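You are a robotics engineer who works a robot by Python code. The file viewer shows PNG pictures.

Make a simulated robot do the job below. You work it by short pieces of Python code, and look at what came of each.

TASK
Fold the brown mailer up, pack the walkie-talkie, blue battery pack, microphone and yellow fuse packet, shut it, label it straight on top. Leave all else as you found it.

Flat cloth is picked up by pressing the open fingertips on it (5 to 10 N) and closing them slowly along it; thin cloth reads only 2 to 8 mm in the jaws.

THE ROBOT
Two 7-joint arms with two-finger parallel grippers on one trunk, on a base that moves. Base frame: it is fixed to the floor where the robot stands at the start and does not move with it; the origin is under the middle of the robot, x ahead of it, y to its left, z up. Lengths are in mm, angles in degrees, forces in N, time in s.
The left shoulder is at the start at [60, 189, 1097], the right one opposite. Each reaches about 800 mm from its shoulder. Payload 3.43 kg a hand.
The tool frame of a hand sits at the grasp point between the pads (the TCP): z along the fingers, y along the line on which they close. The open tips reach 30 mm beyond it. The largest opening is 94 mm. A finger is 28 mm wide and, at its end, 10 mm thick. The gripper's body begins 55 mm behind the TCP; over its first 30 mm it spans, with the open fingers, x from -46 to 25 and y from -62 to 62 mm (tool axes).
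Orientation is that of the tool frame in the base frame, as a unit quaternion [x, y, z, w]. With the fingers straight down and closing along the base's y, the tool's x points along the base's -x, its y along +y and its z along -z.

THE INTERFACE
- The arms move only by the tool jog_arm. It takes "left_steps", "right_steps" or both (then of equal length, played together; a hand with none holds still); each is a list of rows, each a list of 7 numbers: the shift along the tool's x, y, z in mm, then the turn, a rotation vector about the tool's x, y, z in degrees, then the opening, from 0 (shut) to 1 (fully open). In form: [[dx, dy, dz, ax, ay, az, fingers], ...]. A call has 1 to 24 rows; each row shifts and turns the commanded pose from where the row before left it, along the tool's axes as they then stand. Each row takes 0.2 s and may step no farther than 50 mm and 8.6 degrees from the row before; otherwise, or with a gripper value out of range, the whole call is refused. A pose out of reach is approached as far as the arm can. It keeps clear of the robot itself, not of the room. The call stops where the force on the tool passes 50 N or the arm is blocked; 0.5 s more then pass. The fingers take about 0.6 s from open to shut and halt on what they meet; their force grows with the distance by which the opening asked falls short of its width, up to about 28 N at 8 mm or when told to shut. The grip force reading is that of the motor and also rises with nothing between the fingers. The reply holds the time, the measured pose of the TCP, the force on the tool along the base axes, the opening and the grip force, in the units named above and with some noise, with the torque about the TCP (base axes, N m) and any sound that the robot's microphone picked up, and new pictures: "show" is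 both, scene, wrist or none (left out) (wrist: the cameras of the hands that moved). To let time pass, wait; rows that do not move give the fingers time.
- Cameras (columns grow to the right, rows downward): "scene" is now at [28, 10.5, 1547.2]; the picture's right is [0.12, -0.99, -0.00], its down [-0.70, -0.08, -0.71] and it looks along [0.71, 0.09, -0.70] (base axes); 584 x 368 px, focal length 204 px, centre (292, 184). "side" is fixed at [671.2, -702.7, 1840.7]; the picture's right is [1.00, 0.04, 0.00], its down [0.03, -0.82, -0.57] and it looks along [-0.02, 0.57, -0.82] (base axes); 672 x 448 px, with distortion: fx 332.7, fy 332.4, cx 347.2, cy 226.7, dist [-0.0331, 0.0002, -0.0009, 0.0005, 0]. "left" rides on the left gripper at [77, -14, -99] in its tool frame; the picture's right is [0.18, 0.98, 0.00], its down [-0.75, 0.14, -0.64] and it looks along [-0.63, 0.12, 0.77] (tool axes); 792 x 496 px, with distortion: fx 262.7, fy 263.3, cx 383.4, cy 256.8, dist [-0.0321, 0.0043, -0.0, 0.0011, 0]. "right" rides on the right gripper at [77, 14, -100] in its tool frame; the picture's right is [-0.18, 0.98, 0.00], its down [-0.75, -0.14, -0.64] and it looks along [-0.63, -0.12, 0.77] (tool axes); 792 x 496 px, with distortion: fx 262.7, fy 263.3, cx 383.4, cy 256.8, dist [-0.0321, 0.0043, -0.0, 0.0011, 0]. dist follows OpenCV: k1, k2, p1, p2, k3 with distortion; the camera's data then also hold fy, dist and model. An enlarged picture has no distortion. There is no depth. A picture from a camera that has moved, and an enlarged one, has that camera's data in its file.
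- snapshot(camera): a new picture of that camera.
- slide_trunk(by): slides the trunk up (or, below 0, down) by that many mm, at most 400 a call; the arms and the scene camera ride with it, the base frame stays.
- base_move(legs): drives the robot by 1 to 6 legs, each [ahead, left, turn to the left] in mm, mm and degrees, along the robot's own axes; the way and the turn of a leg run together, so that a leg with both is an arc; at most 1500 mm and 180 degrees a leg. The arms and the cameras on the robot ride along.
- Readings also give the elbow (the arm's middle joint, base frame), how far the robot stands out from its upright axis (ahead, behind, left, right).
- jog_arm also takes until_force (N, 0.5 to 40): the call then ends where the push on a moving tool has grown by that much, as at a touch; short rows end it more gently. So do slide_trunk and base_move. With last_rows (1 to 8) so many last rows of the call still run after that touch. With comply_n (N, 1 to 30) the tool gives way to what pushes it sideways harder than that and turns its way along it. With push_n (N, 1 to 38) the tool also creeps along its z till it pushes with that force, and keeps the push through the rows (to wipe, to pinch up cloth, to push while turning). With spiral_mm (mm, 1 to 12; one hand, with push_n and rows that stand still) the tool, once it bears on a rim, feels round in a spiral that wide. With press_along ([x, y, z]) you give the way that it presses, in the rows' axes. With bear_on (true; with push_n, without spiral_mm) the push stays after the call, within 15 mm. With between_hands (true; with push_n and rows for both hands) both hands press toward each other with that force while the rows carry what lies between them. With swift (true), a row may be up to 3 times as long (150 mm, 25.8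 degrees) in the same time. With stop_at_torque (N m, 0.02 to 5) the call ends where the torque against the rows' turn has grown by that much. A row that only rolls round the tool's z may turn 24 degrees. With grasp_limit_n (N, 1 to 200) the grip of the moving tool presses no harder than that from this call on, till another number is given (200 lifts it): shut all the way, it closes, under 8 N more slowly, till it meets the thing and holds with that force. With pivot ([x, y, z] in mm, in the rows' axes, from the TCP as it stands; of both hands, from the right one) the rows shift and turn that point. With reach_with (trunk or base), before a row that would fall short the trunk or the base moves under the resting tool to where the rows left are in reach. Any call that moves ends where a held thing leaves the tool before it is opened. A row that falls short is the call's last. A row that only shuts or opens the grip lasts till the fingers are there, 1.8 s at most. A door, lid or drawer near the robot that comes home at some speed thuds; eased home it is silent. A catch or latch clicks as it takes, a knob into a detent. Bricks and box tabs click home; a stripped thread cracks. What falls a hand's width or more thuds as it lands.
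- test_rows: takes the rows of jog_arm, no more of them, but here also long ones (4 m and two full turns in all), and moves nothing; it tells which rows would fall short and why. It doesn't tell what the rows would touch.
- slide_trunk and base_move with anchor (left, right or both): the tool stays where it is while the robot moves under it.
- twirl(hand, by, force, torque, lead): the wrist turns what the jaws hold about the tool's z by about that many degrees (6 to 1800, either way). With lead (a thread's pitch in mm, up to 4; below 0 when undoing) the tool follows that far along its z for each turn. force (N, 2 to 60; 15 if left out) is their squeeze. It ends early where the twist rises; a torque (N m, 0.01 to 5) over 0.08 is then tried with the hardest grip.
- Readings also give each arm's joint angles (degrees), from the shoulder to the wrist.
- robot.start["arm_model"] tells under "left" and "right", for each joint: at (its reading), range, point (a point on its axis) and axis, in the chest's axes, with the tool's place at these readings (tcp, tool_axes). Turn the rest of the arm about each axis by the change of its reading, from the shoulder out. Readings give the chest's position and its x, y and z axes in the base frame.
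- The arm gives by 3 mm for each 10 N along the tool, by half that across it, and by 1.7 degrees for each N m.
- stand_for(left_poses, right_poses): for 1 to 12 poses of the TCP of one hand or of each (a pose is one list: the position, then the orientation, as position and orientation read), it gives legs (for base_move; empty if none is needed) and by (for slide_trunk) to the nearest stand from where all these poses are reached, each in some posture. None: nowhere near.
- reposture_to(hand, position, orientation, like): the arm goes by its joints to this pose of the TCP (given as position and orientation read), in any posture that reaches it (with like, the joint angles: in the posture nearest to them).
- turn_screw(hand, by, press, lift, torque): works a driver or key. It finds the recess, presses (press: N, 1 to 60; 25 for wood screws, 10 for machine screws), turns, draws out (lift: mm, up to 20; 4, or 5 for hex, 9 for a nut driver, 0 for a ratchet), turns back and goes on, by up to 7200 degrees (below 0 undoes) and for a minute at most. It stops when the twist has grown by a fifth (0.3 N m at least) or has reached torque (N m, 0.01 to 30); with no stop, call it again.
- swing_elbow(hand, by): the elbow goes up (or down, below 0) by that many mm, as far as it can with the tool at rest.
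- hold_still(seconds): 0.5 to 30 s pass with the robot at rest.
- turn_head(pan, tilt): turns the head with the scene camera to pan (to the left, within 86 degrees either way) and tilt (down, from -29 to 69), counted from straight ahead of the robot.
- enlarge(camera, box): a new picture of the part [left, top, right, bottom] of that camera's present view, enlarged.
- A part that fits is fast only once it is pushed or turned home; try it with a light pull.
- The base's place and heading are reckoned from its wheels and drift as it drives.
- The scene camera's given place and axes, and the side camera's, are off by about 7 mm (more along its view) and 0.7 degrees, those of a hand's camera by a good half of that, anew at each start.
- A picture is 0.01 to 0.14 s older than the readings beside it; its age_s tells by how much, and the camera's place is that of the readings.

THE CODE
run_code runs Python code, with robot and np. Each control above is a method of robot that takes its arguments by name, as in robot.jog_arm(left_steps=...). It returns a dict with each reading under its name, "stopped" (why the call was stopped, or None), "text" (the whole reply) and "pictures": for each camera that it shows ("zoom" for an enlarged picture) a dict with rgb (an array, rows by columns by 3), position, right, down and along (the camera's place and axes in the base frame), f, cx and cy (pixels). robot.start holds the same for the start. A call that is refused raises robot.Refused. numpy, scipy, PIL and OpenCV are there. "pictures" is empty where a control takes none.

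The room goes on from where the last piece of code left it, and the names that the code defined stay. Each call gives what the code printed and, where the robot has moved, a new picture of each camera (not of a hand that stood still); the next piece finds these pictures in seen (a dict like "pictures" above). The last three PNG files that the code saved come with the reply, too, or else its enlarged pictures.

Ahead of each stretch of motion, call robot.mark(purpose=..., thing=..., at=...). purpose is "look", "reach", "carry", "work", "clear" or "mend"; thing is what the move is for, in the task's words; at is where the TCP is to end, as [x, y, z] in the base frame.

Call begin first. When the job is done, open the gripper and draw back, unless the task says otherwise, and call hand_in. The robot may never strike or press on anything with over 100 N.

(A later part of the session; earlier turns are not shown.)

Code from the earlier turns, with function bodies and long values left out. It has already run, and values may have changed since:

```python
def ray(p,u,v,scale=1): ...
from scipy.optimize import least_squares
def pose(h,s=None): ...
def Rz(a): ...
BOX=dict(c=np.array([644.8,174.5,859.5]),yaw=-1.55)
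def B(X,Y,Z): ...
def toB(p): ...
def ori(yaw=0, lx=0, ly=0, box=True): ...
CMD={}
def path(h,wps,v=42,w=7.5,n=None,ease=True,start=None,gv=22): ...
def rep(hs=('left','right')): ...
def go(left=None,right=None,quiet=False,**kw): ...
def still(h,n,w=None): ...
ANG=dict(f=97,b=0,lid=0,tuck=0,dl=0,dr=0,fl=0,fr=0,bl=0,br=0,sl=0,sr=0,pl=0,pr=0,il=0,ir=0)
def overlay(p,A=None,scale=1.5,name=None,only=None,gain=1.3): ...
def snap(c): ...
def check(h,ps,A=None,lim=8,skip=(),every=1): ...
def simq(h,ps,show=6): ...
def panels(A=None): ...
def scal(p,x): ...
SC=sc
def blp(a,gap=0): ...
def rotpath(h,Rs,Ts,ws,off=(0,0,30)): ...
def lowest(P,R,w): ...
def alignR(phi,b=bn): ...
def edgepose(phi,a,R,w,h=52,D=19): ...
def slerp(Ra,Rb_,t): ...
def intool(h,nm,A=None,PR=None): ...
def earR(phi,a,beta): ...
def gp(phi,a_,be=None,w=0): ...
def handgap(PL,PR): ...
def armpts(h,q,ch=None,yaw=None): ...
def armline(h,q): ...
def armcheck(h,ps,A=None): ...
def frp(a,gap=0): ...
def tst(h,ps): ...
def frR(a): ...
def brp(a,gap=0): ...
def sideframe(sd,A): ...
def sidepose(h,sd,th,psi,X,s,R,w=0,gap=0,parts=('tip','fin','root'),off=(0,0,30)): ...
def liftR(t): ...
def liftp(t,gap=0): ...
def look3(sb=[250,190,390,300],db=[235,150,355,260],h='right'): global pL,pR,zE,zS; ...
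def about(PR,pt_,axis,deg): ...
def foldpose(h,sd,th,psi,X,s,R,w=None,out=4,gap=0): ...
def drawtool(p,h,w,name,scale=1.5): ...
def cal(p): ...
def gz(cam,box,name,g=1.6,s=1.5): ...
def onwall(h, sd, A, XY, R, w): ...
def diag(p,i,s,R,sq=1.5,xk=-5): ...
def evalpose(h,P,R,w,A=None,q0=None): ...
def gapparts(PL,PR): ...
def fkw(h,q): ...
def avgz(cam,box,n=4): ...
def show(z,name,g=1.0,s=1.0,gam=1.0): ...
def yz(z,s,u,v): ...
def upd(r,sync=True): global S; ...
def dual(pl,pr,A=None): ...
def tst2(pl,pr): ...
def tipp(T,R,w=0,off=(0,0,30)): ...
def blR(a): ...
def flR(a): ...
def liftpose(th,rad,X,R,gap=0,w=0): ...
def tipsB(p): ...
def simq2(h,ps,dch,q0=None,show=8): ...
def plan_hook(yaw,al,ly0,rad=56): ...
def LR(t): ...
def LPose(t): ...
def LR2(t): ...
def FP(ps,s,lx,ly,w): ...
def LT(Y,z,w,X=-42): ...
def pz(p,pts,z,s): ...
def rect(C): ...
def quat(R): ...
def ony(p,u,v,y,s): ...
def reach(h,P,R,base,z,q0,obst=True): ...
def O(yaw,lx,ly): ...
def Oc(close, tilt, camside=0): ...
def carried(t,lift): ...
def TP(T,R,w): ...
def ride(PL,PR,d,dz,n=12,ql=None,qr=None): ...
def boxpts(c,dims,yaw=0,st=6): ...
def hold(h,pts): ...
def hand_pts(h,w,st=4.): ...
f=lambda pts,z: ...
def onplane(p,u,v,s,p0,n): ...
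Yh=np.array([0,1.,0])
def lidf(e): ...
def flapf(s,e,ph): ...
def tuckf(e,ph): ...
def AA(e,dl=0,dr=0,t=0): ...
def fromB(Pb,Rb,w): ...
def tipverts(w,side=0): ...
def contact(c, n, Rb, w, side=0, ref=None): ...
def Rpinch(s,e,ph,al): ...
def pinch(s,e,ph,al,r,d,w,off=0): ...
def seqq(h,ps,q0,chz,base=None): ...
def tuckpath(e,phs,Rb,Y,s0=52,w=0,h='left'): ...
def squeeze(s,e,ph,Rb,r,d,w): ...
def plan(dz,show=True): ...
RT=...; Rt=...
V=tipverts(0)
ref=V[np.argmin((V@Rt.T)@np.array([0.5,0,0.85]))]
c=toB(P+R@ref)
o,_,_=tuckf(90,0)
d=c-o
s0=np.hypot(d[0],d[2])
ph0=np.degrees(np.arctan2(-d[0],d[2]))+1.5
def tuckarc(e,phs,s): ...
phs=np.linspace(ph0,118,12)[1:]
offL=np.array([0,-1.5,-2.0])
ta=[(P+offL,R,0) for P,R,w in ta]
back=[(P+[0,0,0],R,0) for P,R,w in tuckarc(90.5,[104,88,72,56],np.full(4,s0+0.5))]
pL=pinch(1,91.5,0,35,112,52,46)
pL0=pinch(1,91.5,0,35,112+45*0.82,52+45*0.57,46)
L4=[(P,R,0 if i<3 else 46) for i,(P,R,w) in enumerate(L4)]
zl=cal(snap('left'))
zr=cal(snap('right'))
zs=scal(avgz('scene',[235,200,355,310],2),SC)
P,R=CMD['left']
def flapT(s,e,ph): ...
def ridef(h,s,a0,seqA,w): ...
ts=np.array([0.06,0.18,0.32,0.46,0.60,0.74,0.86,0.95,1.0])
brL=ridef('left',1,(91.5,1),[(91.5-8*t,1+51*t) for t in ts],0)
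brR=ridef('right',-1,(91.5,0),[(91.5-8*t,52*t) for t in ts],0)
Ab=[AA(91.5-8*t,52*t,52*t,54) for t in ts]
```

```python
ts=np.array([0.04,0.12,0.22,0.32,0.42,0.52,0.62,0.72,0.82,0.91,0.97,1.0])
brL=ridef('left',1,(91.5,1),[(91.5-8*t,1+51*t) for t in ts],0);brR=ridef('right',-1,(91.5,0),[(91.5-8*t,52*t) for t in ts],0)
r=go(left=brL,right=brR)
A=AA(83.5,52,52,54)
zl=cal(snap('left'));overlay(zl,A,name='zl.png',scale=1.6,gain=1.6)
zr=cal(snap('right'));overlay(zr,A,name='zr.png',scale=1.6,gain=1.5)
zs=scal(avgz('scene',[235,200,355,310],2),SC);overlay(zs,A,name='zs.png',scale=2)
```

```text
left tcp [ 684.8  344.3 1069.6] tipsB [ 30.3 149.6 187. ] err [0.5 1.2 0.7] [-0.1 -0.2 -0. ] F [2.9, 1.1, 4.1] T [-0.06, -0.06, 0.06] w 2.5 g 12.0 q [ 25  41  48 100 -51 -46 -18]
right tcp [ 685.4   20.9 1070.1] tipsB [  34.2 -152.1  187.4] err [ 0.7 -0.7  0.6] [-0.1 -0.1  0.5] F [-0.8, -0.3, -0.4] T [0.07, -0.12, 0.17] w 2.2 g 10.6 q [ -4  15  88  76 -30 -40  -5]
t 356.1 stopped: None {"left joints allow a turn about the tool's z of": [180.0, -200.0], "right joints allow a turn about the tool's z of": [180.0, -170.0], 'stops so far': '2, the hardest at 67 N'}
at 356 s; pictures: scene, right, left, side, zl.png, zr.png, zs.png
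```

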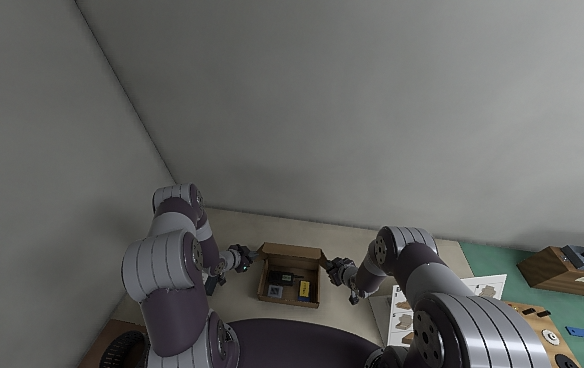

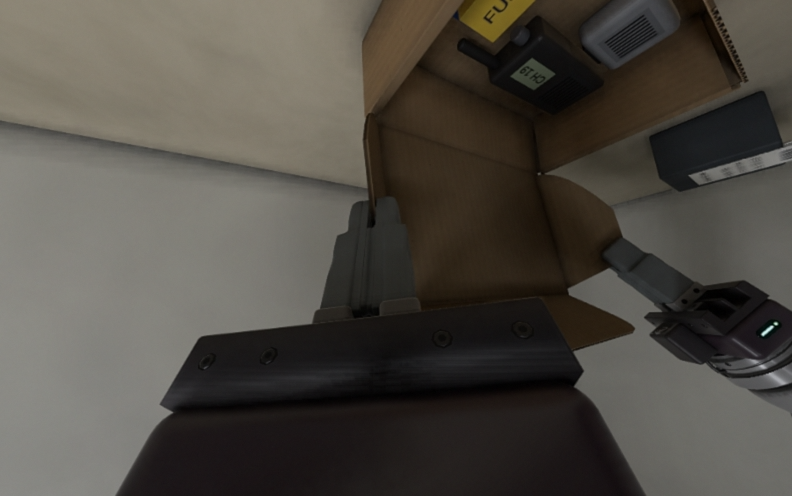

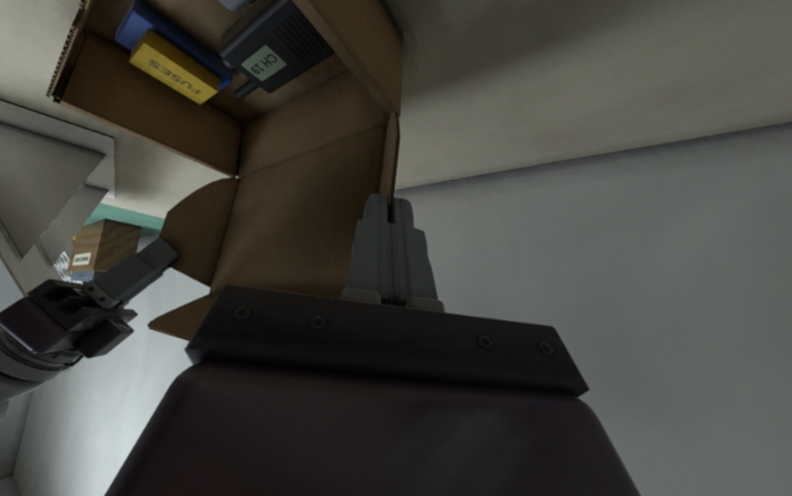

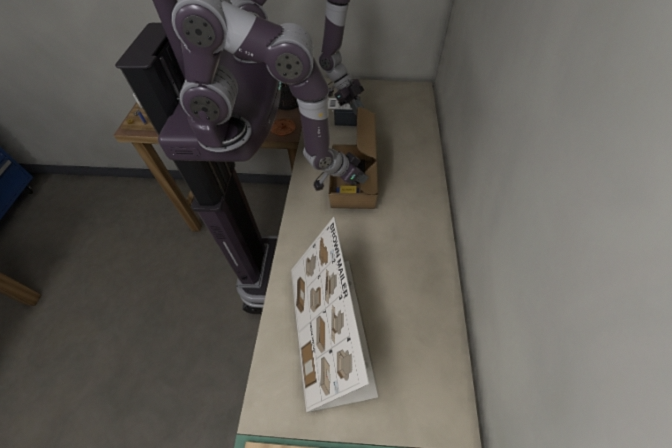

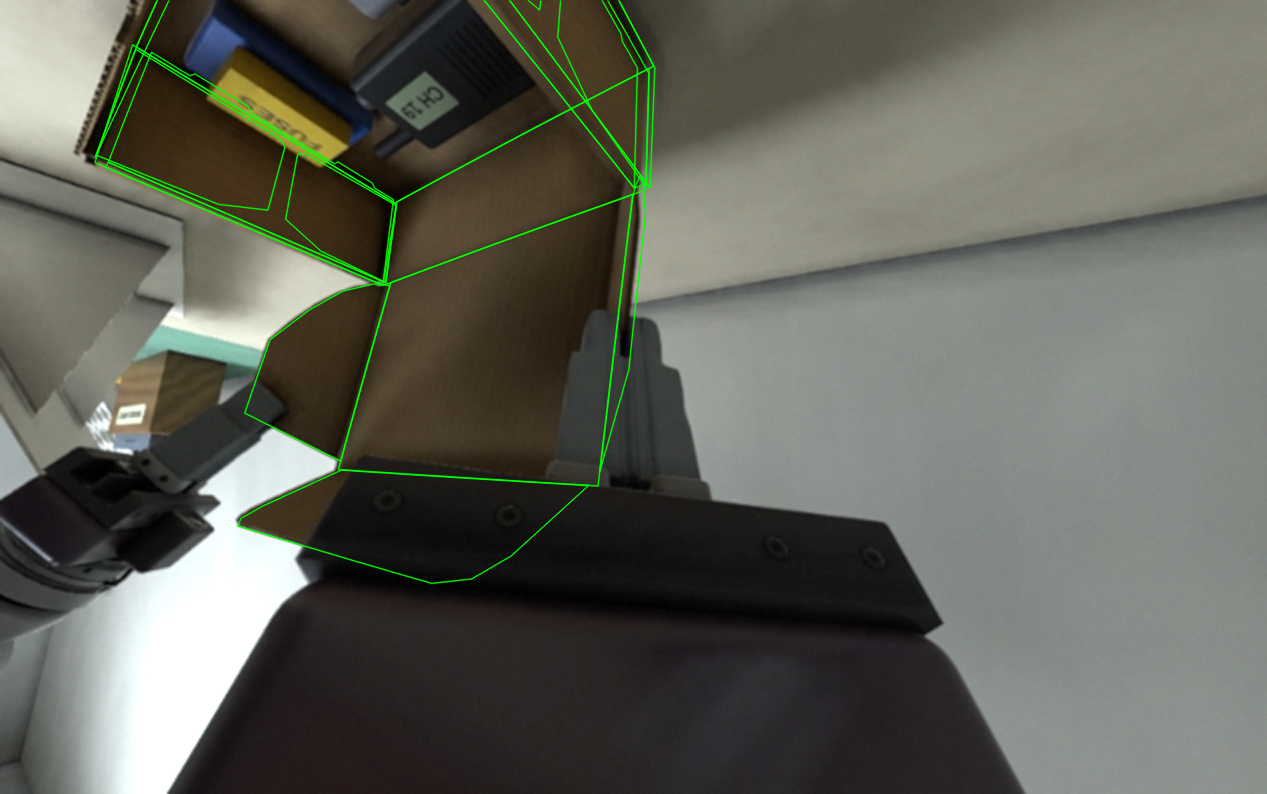

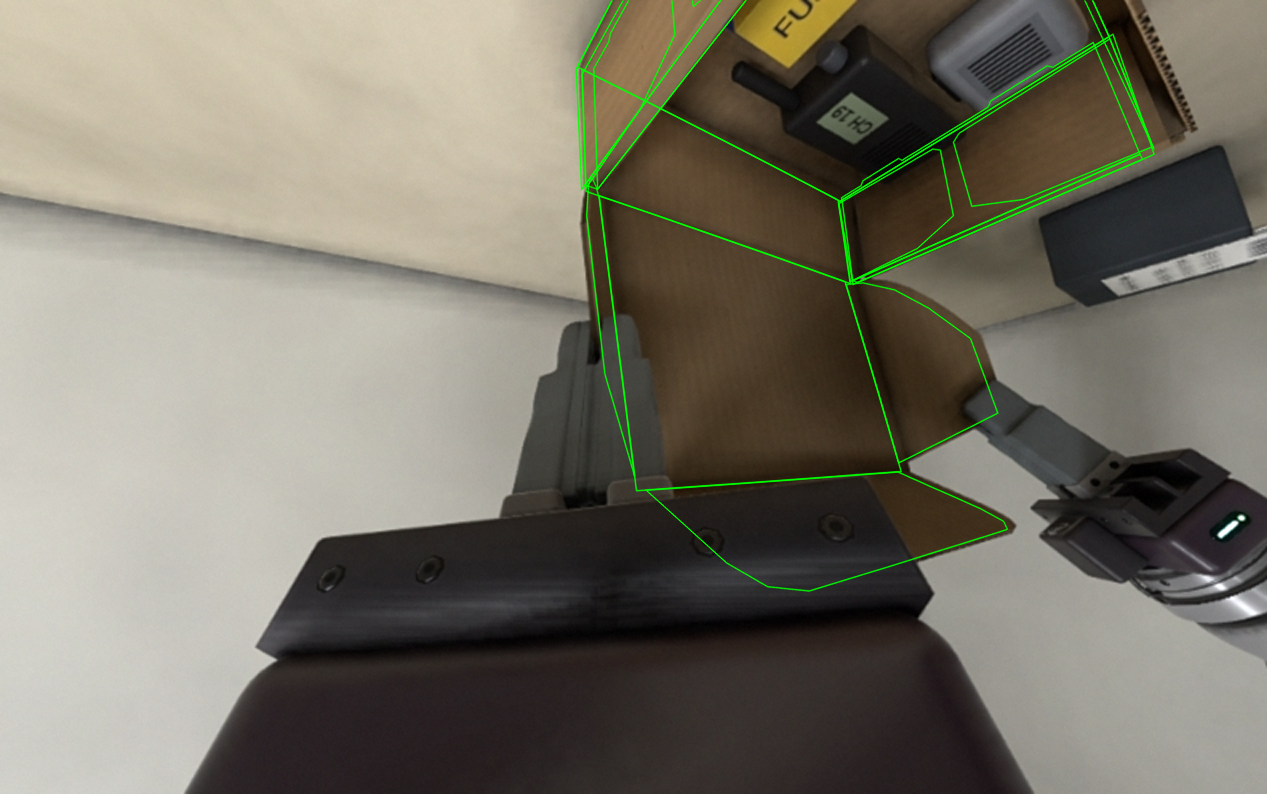

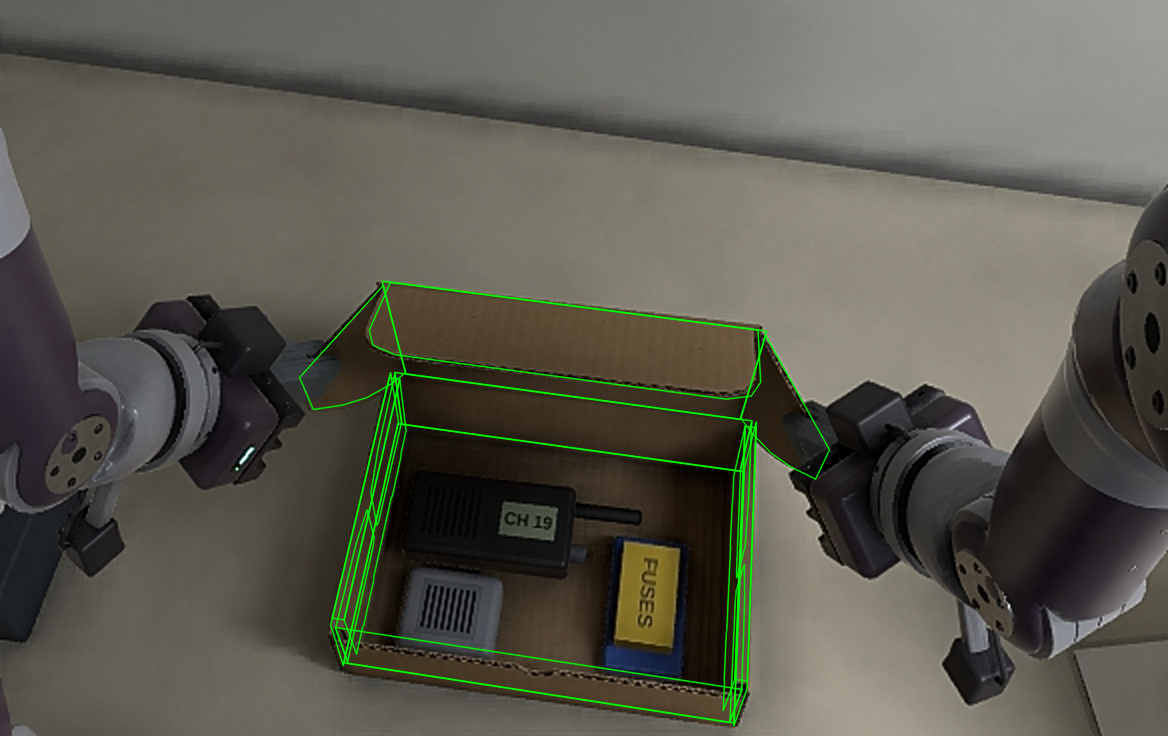

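```python
zs=scal(avgz('scene',[250,235,335,310],4),SC);show(zs,'zs.png',1.7,2)
zd=cal(avgz('side',[315,100,400,220],4));overlay(zd,A,name='zd.png',scale=2)
zr2=cal(avgz('right',[480,0,792,200],3));show(zr2,'zr.png',1.8,1.6)
```

```text
at 356 s; pictures: zs.png, zd.png, zr.png
```

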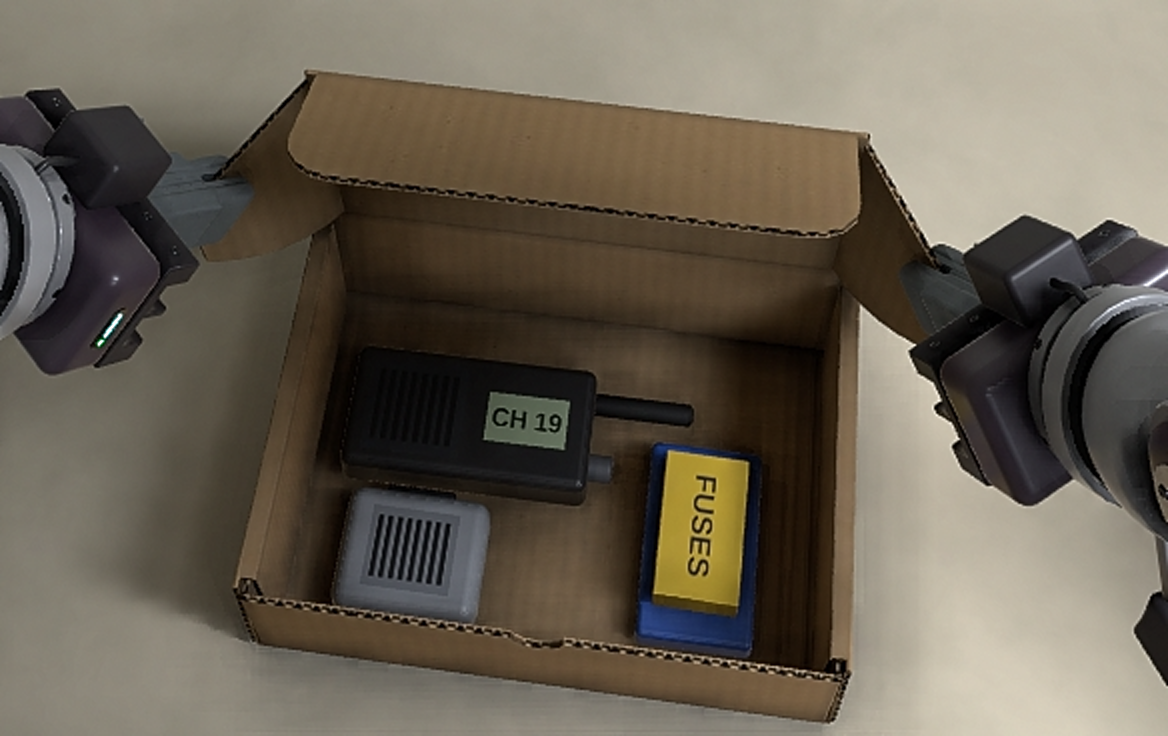

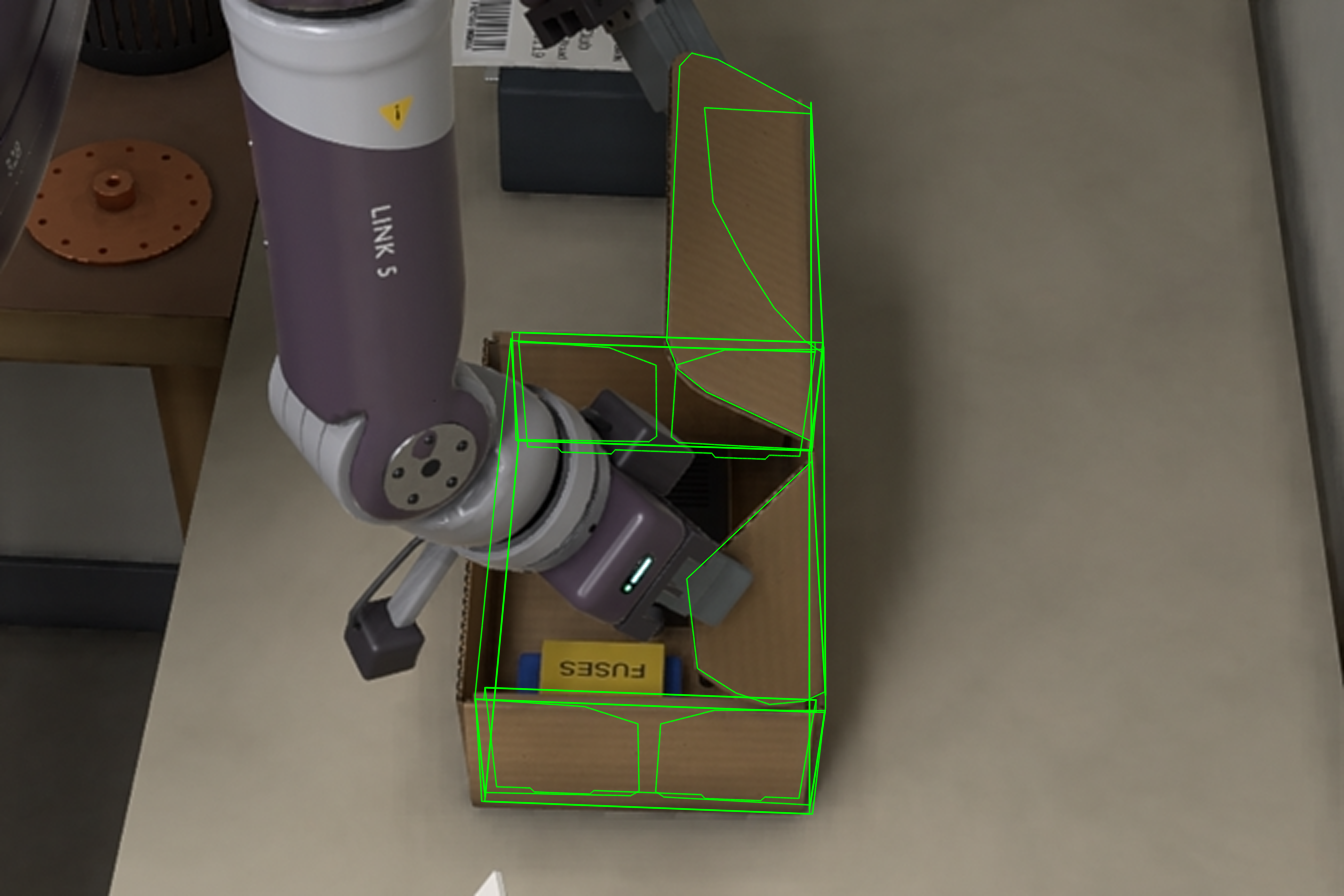

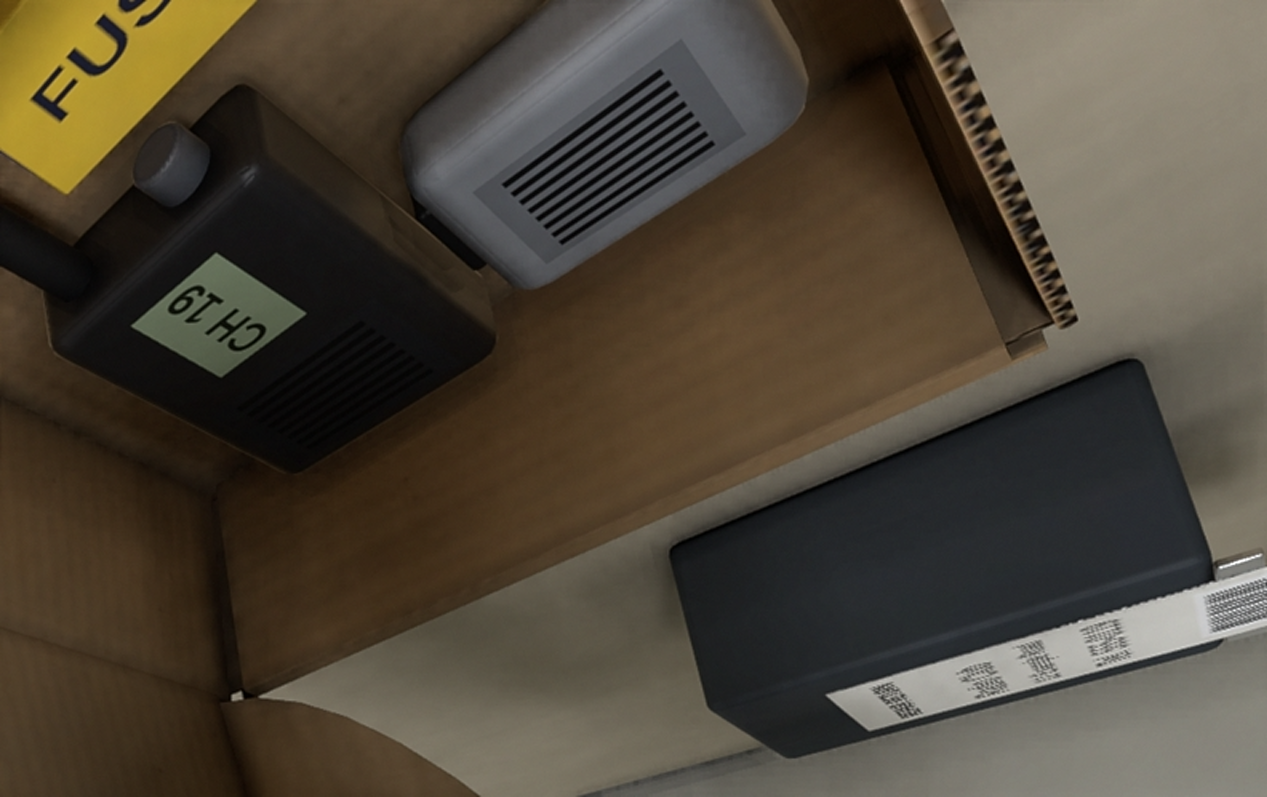

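```python
r=go(left=still('left',1,40),right=still('right',1,40),grasp_limit_n=200)
A=AA(87,30,30,54)
zl=cal(snap('left'));overlay(zl,A,name='zl.png',scale=1.6,gain=1.6)
zr=cal(snap('right'));overlay(zr,A,name='zr.png',scale=1.6,gain=1.5)
zs=scal(avgz('scene',[250,235,335,310],4),SC);overlay(zs,A,name='zs.png',scale=2)
```

```text
left tcp [ 684.7  344.5 1069.6] tipsB [ 30.1 149.8 186.9] err [0.4 1.4 0.7] [-0.1 -0.  -0.1] F [1.3, 0.6, 0.9] T [0.03, 0.02, 0.01] w 40.2 g 0.6 q [ 25  41  48 100 -51 -46 -18]
right tcp [ 684.    19.6 1071.1] tipsB [  33.  -153.7  188.4] err [-0.7 -2.   1.6] [-0.2 -0.2 -0.4] F [0.3, 0.1, 0.3] T [0.0, -0.05, -0.03] w 40.5 g 0.0 q [ -4  14  89  76 -29 -40  -5]
t 358.4 stopped: None {'left_mean force': [0.79, 0.47, -0.04], 'right_mean force': [0.44, -0.42, -0.35], "left joints allow a turn about the tool's z of": [180.0, -200.0], "right joints allow a turn about the tool's z of": [180.0, -170.0], 'stops so far': '2, the hardest at 67 N'}
at 358 s; pictures: scene, right, left, side, zl.png, zr.png, zs.png
```

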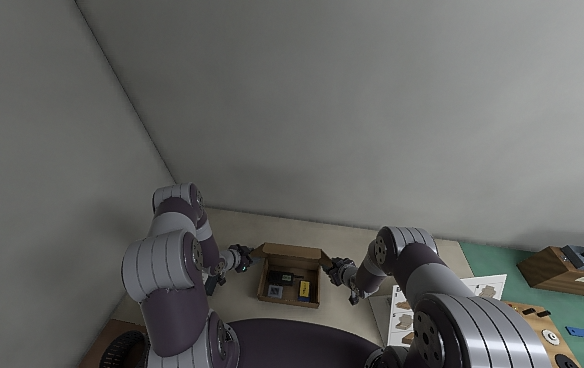

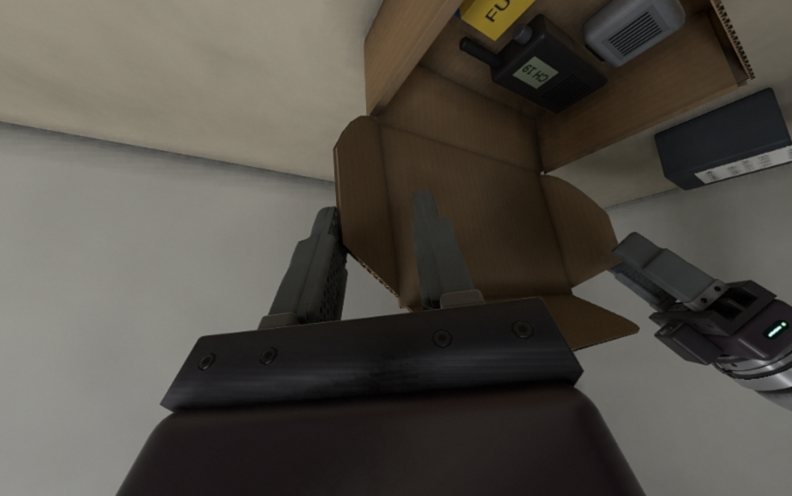

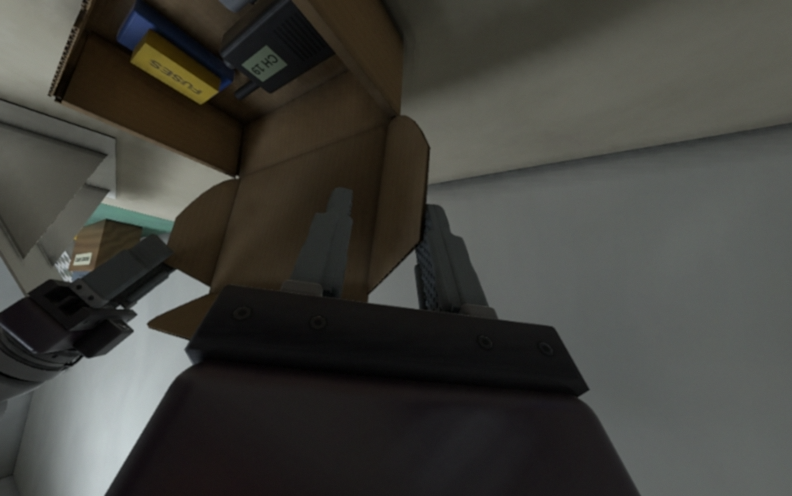

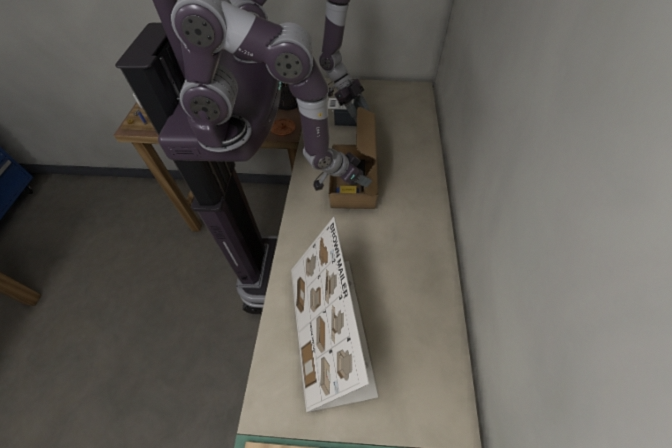

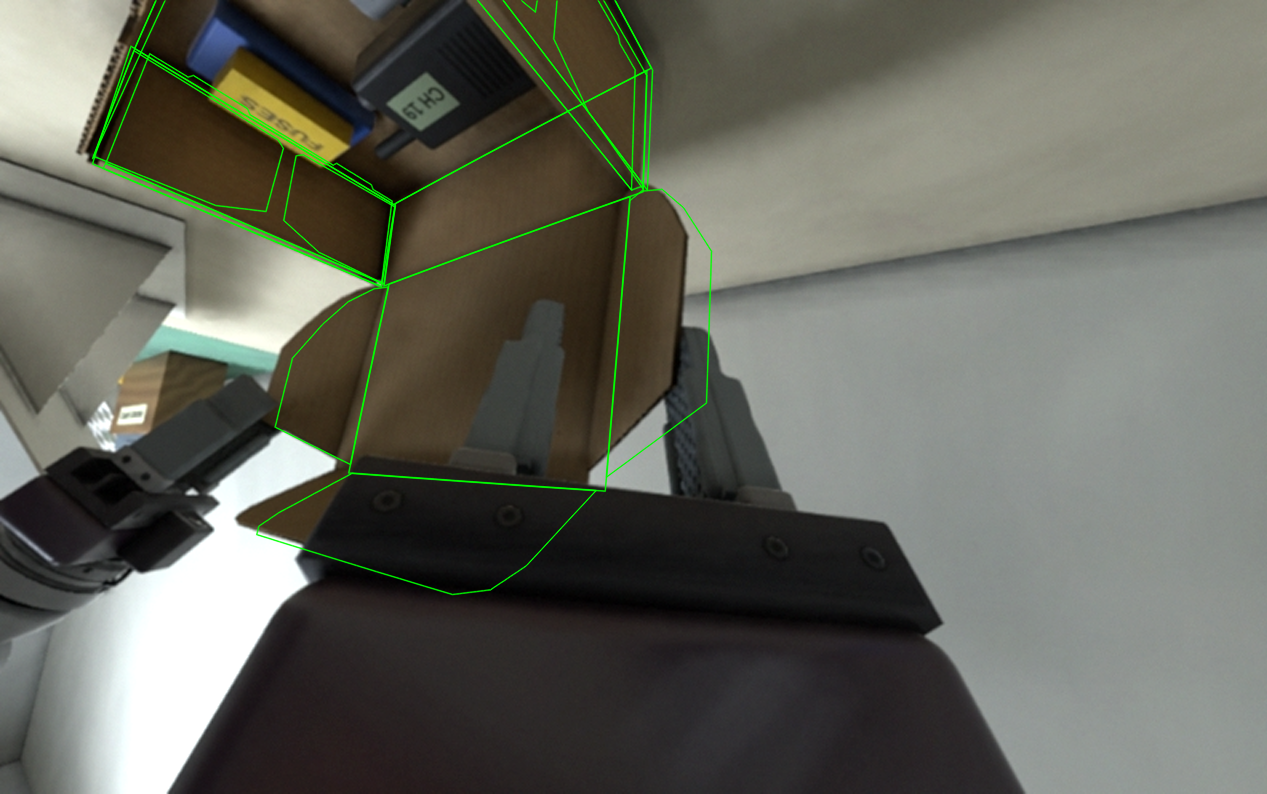

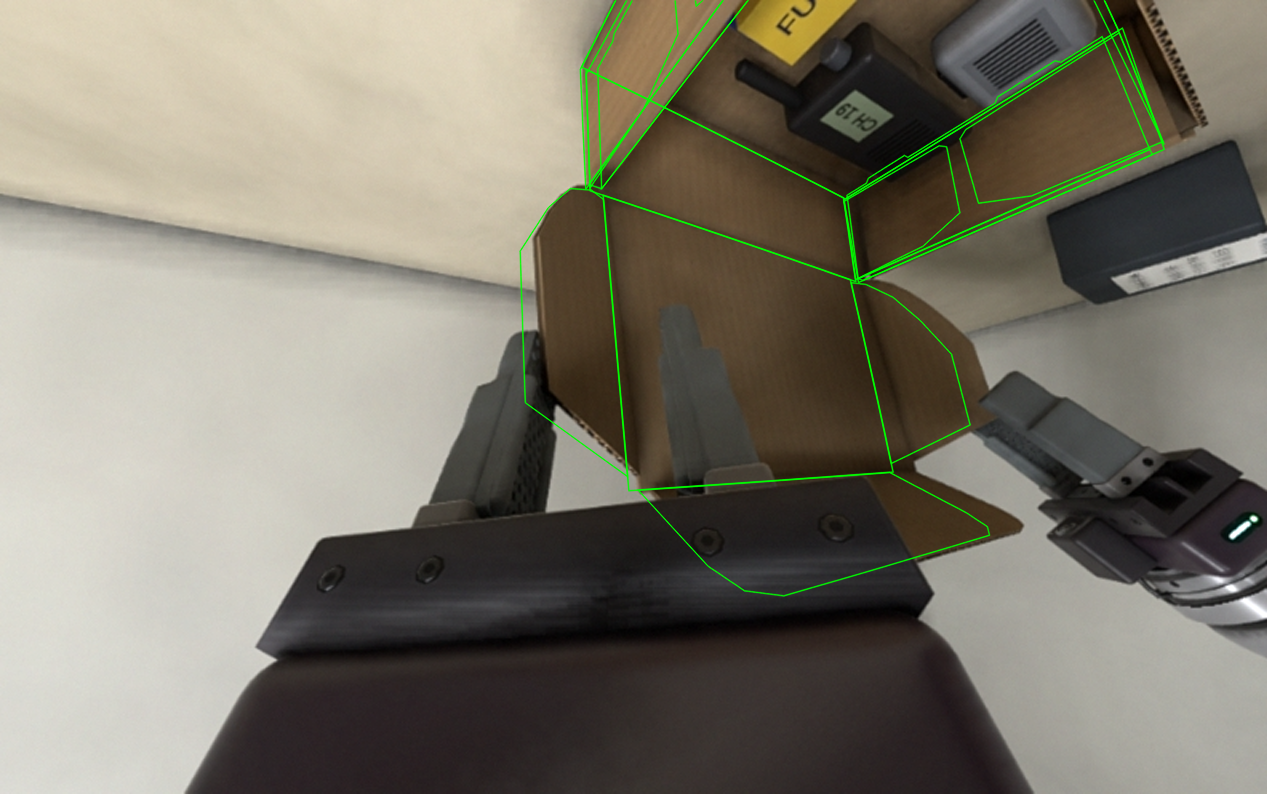

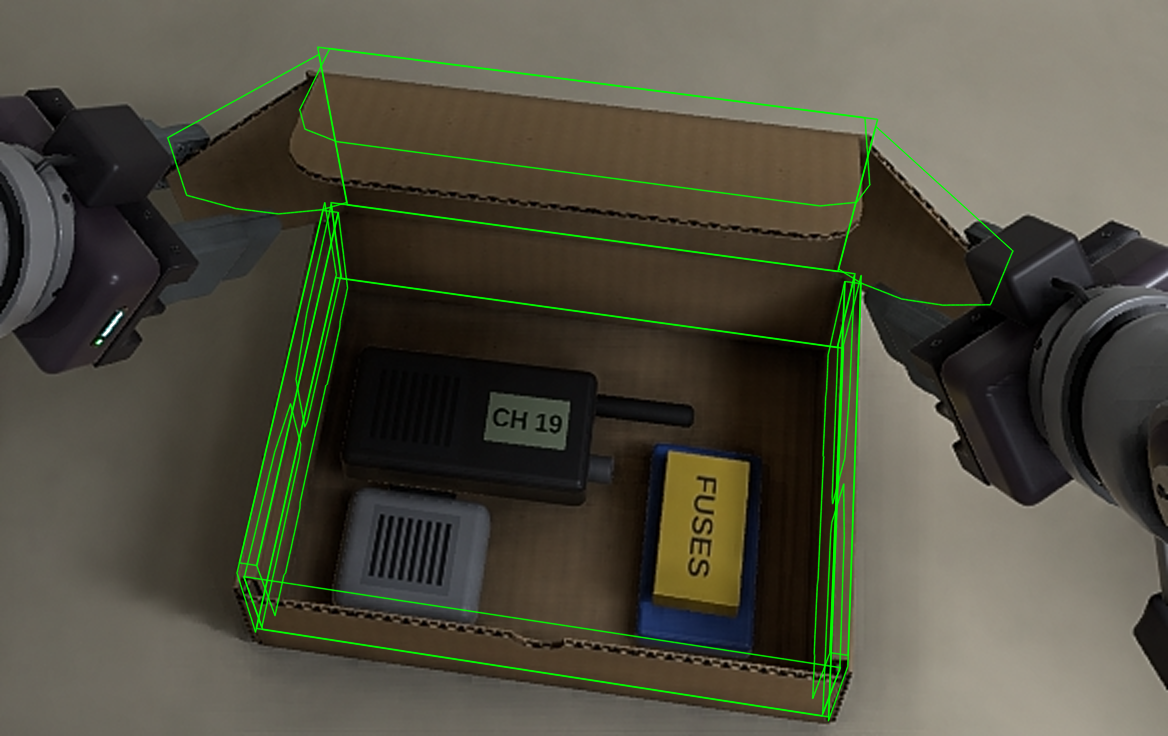

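```python
def fitbox(obs,keys,A0,verbose=True):
    c0=BOX['c'].copy();y0=BOX['yaw']
    def res(x):
        A={**A0,**dict(zip(keys,x[3:]))};PN=panels(A);out=[]
        for p,s,pts in obs:
            for (k,i),uv in pts.items():
                X=np.r_[x[:2],c0[2]]+Rz(x[2])@PN[k][i];o,d=ray(p,*uv,s);v=X-o;out+=list(v-d*(v@d))
        return np.array(out)
    x0=np.r_[c0[:2],y0,[{**ANG,**A0}[k] for k in keys]];sol=least_squares(res,x0,loss='soft_l1',f_scale=2)
    if verbose: print(sol.x[:3].round(1),dict(zip(keys,sol.x[3:].round(1))),'res',np.linalg.norm(sol.fun.reshape(-1,3),axis=1).round(1))
    return sol.x
obs=[(zs,2,{('f',2):(237,593),('f',3):(848,682),('f',1):(258,641),('f',0):(831,719),('lid',2):(309,74),('lid',3):(868,136),('sr',2):(859,288)}),
     (zr,1.6,{('f',2):(1204,124),('lid',2):(914,471),('dl',4):(972,342),('b',2):(868,280),('dr',5):(549,393),('dr',4):(535,237),('tuck',3):(1022,525)}),
     (zl,1.6,{('f',3):(80,152),('lid',3):(337,468),('b',3):(380,283),('dr',4):(281,347),('dl',5):(673,385),('dl',4):(687,237),('tuck',6):(238,520)})]
x=fitbox(obs,['f','b','lid','dl','dr','tuck'],AA(84,35,35,54))
```

```text
[664.8 184.2   0.4] {'f': np.float64(86.4), 'b': np.float64(89.7), 'lid': np.float64(5.2), 'dl': np.float64(35.6), 'dr': np.float64(34.4), 'tuck': np.float64(55.0)} res [3.3 2.2 2.3 3.1 0.8 2.6 4.1 3.8 1.1 2.7 2.7 1.1 1.2 2.7 1.  2.6 0.3 3.9 1.  4.2 0.7]
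at 358 s; pictures: none, as the robot has not moved
```

```python
BOX['c']=np.array([664.8,184.2,859.8]);BOX['yaw']=0.4;ANG.update(f=86.4,b=89.7,lid=5.2,dl=35,dr=35,tuck=55);HH=np.array([81.9,0,79.7])
SQ={};TLT={};RQ={}
for s,h in((1,'left'),(-1,'right')):
    P,R=CMD[h];Rb0=Rz(-BOX['yaw'])@R;RQ[h]=Rq=ori(-90*s,-10,38*s,box=False)
    p0=squeeze(s,84.5,54,Rb0,120,44,40)
    side=1 if Rb0[0,1]>0 else -1;cb=toB(P+R@np.array([-14,side*20,30]));o,ur,a,n=flapf(s,85,52);print(h,'corner r,d,n',[(round((cb-o)@v,1)) for v in(ur,a,n)],(p0[0]-P).round(1))
    ts=np.array([0.08,0.2,0.33,0.46,0.59,0.72,0.84,0.94,1.0])
    SQ[h]=[(P+(p0[0]-P)*t,R,40) for t in(0.25,0.6,1)]+[squeeze(s,84.5-2.5*t,54+49*t,slerp(Rb0,Rq,t),120-4*t,44,40) for t in ts]
    es=np.linspace(82,40,11)[1:];TLT[h]=[squeeze(s,e,103,Rq,116-7*(82-e)/42,44,40) for e in es]
    check(h,SQ[h][3:],[AA(84.5-2.5*t,54+49*t,54+49*t,55) for t in ts],lim=22);check(h,TLT[h],[AA(e,103,103,55) for e in es],lim=22)
    simq(h,SQ[h]+TLT[h],4)
print(tst2(SQ['left']+TLT['left'],SQ['right']+TLT['right']))
dual(SQ['left']+TLT['left'],SQ['right']+TLT['right'])
```

```text
left corner r,d,n [np.float64(118.7), np.float64(34.8), np.float64(20.9)] [-21.2 -11.1  -0.8]
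left 9 rows; near: {'dl': (-0.0, 'tip+', 0)}
left 10 rows; near: {'dl': (0.0, 'tip+', 0), 'lid': (20.4, 'fin+', 9), 'sl': (11.3, 'tip-', 9), 'pl': (11.1, 'tip-', 9), 'il': (12.2, 'tip-', 9), 'f': (14.8, 'tip-', 9), 'fl': (14.5, 'tip-', 9)}
    0 [ 25  41  49 101 -50 -47 -20   0]
    7 [ 28  46  43  99 -76 -41 -22   0]
    14 [ 28  52  39  95 -94 -38 -22   0]
    21 [ 31  61  44  88 -89 -38 -32   0]
    max step [1.1 1.6 2.4 1.4 6.4 1.8 2.2] max err 0.0
right corner r,d,n [np.float64(119.2), np.float64(39.7), np.float64(24.4)] [-19.6  16.5  -1.2]
right 9 rows; near: {'dr': (-0.0, 'tip-', 0)}
right 10 rows; near: {'dr': (0.0, 'tip-', 0), 'sr': (11.3, 'tip+', 9), 'pr': (11.1, 'tip+', 9), 'ir': (12.2, 'tip+', 9), 'lid': (20.4, 'fin-', 9), 'f': (14.8, 'tip+', 9), 'fr': (14.5, 'tip+', 9)}
    0 [ -5  14  89  76 -28 -40  -5   0]
    7 [  1  21  83  76 -58 -40 -10   0]
    14 [  3  30  77  73 -78 -39 -12   0]
    21 [  3  40  83  62 -71 -41 -20   0]
    max step [2.4 2.4 3.1 1.8 7.7 0.9 1.9] max err 0.0
every row is in reach
  arms, hands, L-lid, R-lid, R-sign [292. 207. 121. 121.  62.] [ 2  8 21 21 21]
at 358 s; pictures: scene, side
```

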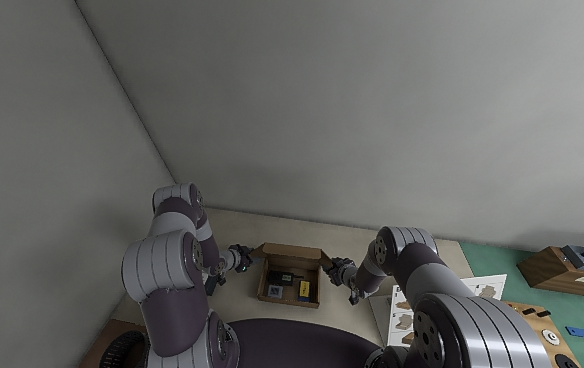

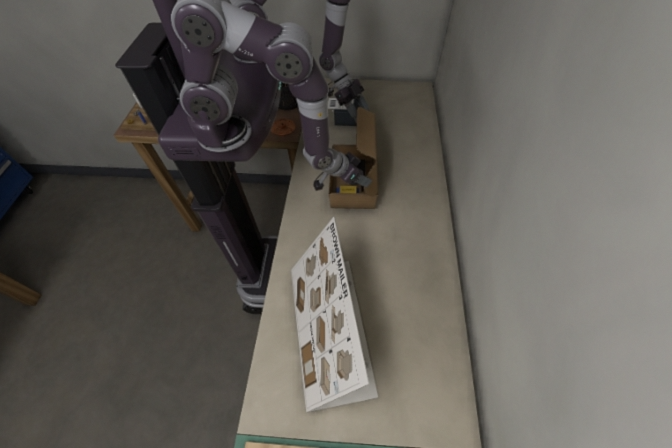

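```python
DD={'left':39.,'right':42.};OFF={'left':np.array([0,-1.0,-0.5]),'right':np.array([0.3,1.2,-1.0])}
for s,h in((1,'left'),(-1,'right')):
    P,R=CMD[h];Rb0=Rz(-BOX['yaw'])@R;Rq=RQ[h];d=DD[h]
    f_=lambda p:(p[0]+OFF[h],p[1],p[2])
    p0=f_(squeeze(s,84.5,54,Rb0,119,d,40));print((p0[0]-P).round(1))
    ts=np.array([0.1,0.22,0.35,0.48,0.61,0.74,0.86,0.95,1.0])
    SQ[h]=[(P+(p0[0]-P)*t,R,40) for t in(0.25,0.6,1)]+[f_(squeeze(s,84.5-2*t,54+50*t,slerp(Rb0,Rq,t),119-4*t,d,40)) for t in ts]
robot.mark(purpose='work',thing='dust flaps of the brown mailer',at=SQ['left'][-1][0].round().tolist())
r=go(left=SQ['left'],right=SQ['right'])
A=AA(82.5,103,103,55)
zl=cal(snap('left'));overlay(zl,A,name='zl.png',scale=1.6,gain=1.6)
zr=cal(snap('right'));overlay(zr,A,name='zr.png',scale=1.6,gain=1.5)
zs=scal(avgz('scene',[250,235,335,310],4),SC);overlay(zs,A,name='zs.png',scale=2)
```

```text
[-17.1 -15.   -1.9]
[-17.6  18.9  -3. ]
left tcp [ 665.3  321.2 1061.3] tipsB [  6.6 118.8 178.2] err [-2.3 -0.1  1.4] [-0.1  0.1  0.1] F [0.1, 1.4, 0.3] T [0.05, 0.01, 0.04] w 40.3 g 0.0 q [ 26  51  35  96 -97 -39 -15]
right tcp [ 667.3   46.5 1060.8] tipsB [   6.7 -119.5  177.7] err [ 0.3 -1.6  1.8] [-0.1  0.   0.1] F [-0.7, -2.0, 0.2] T [-0.01, 0.02, -0.04] w 40.7 g 0.0 q [  2  31  70  75 -81 -38  -7]
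t 361.3 stopped: None {"left joints allow a turn about the tool's z of": [190.0, -190.0], "right joints allow a turn about the tool's z of": [200.0, -180.0], 'stops so far': '2, the hardest at 67 N'}
at 361 s; pictures: scene, right, left, side, zl.png, zr.png, zs.png
```

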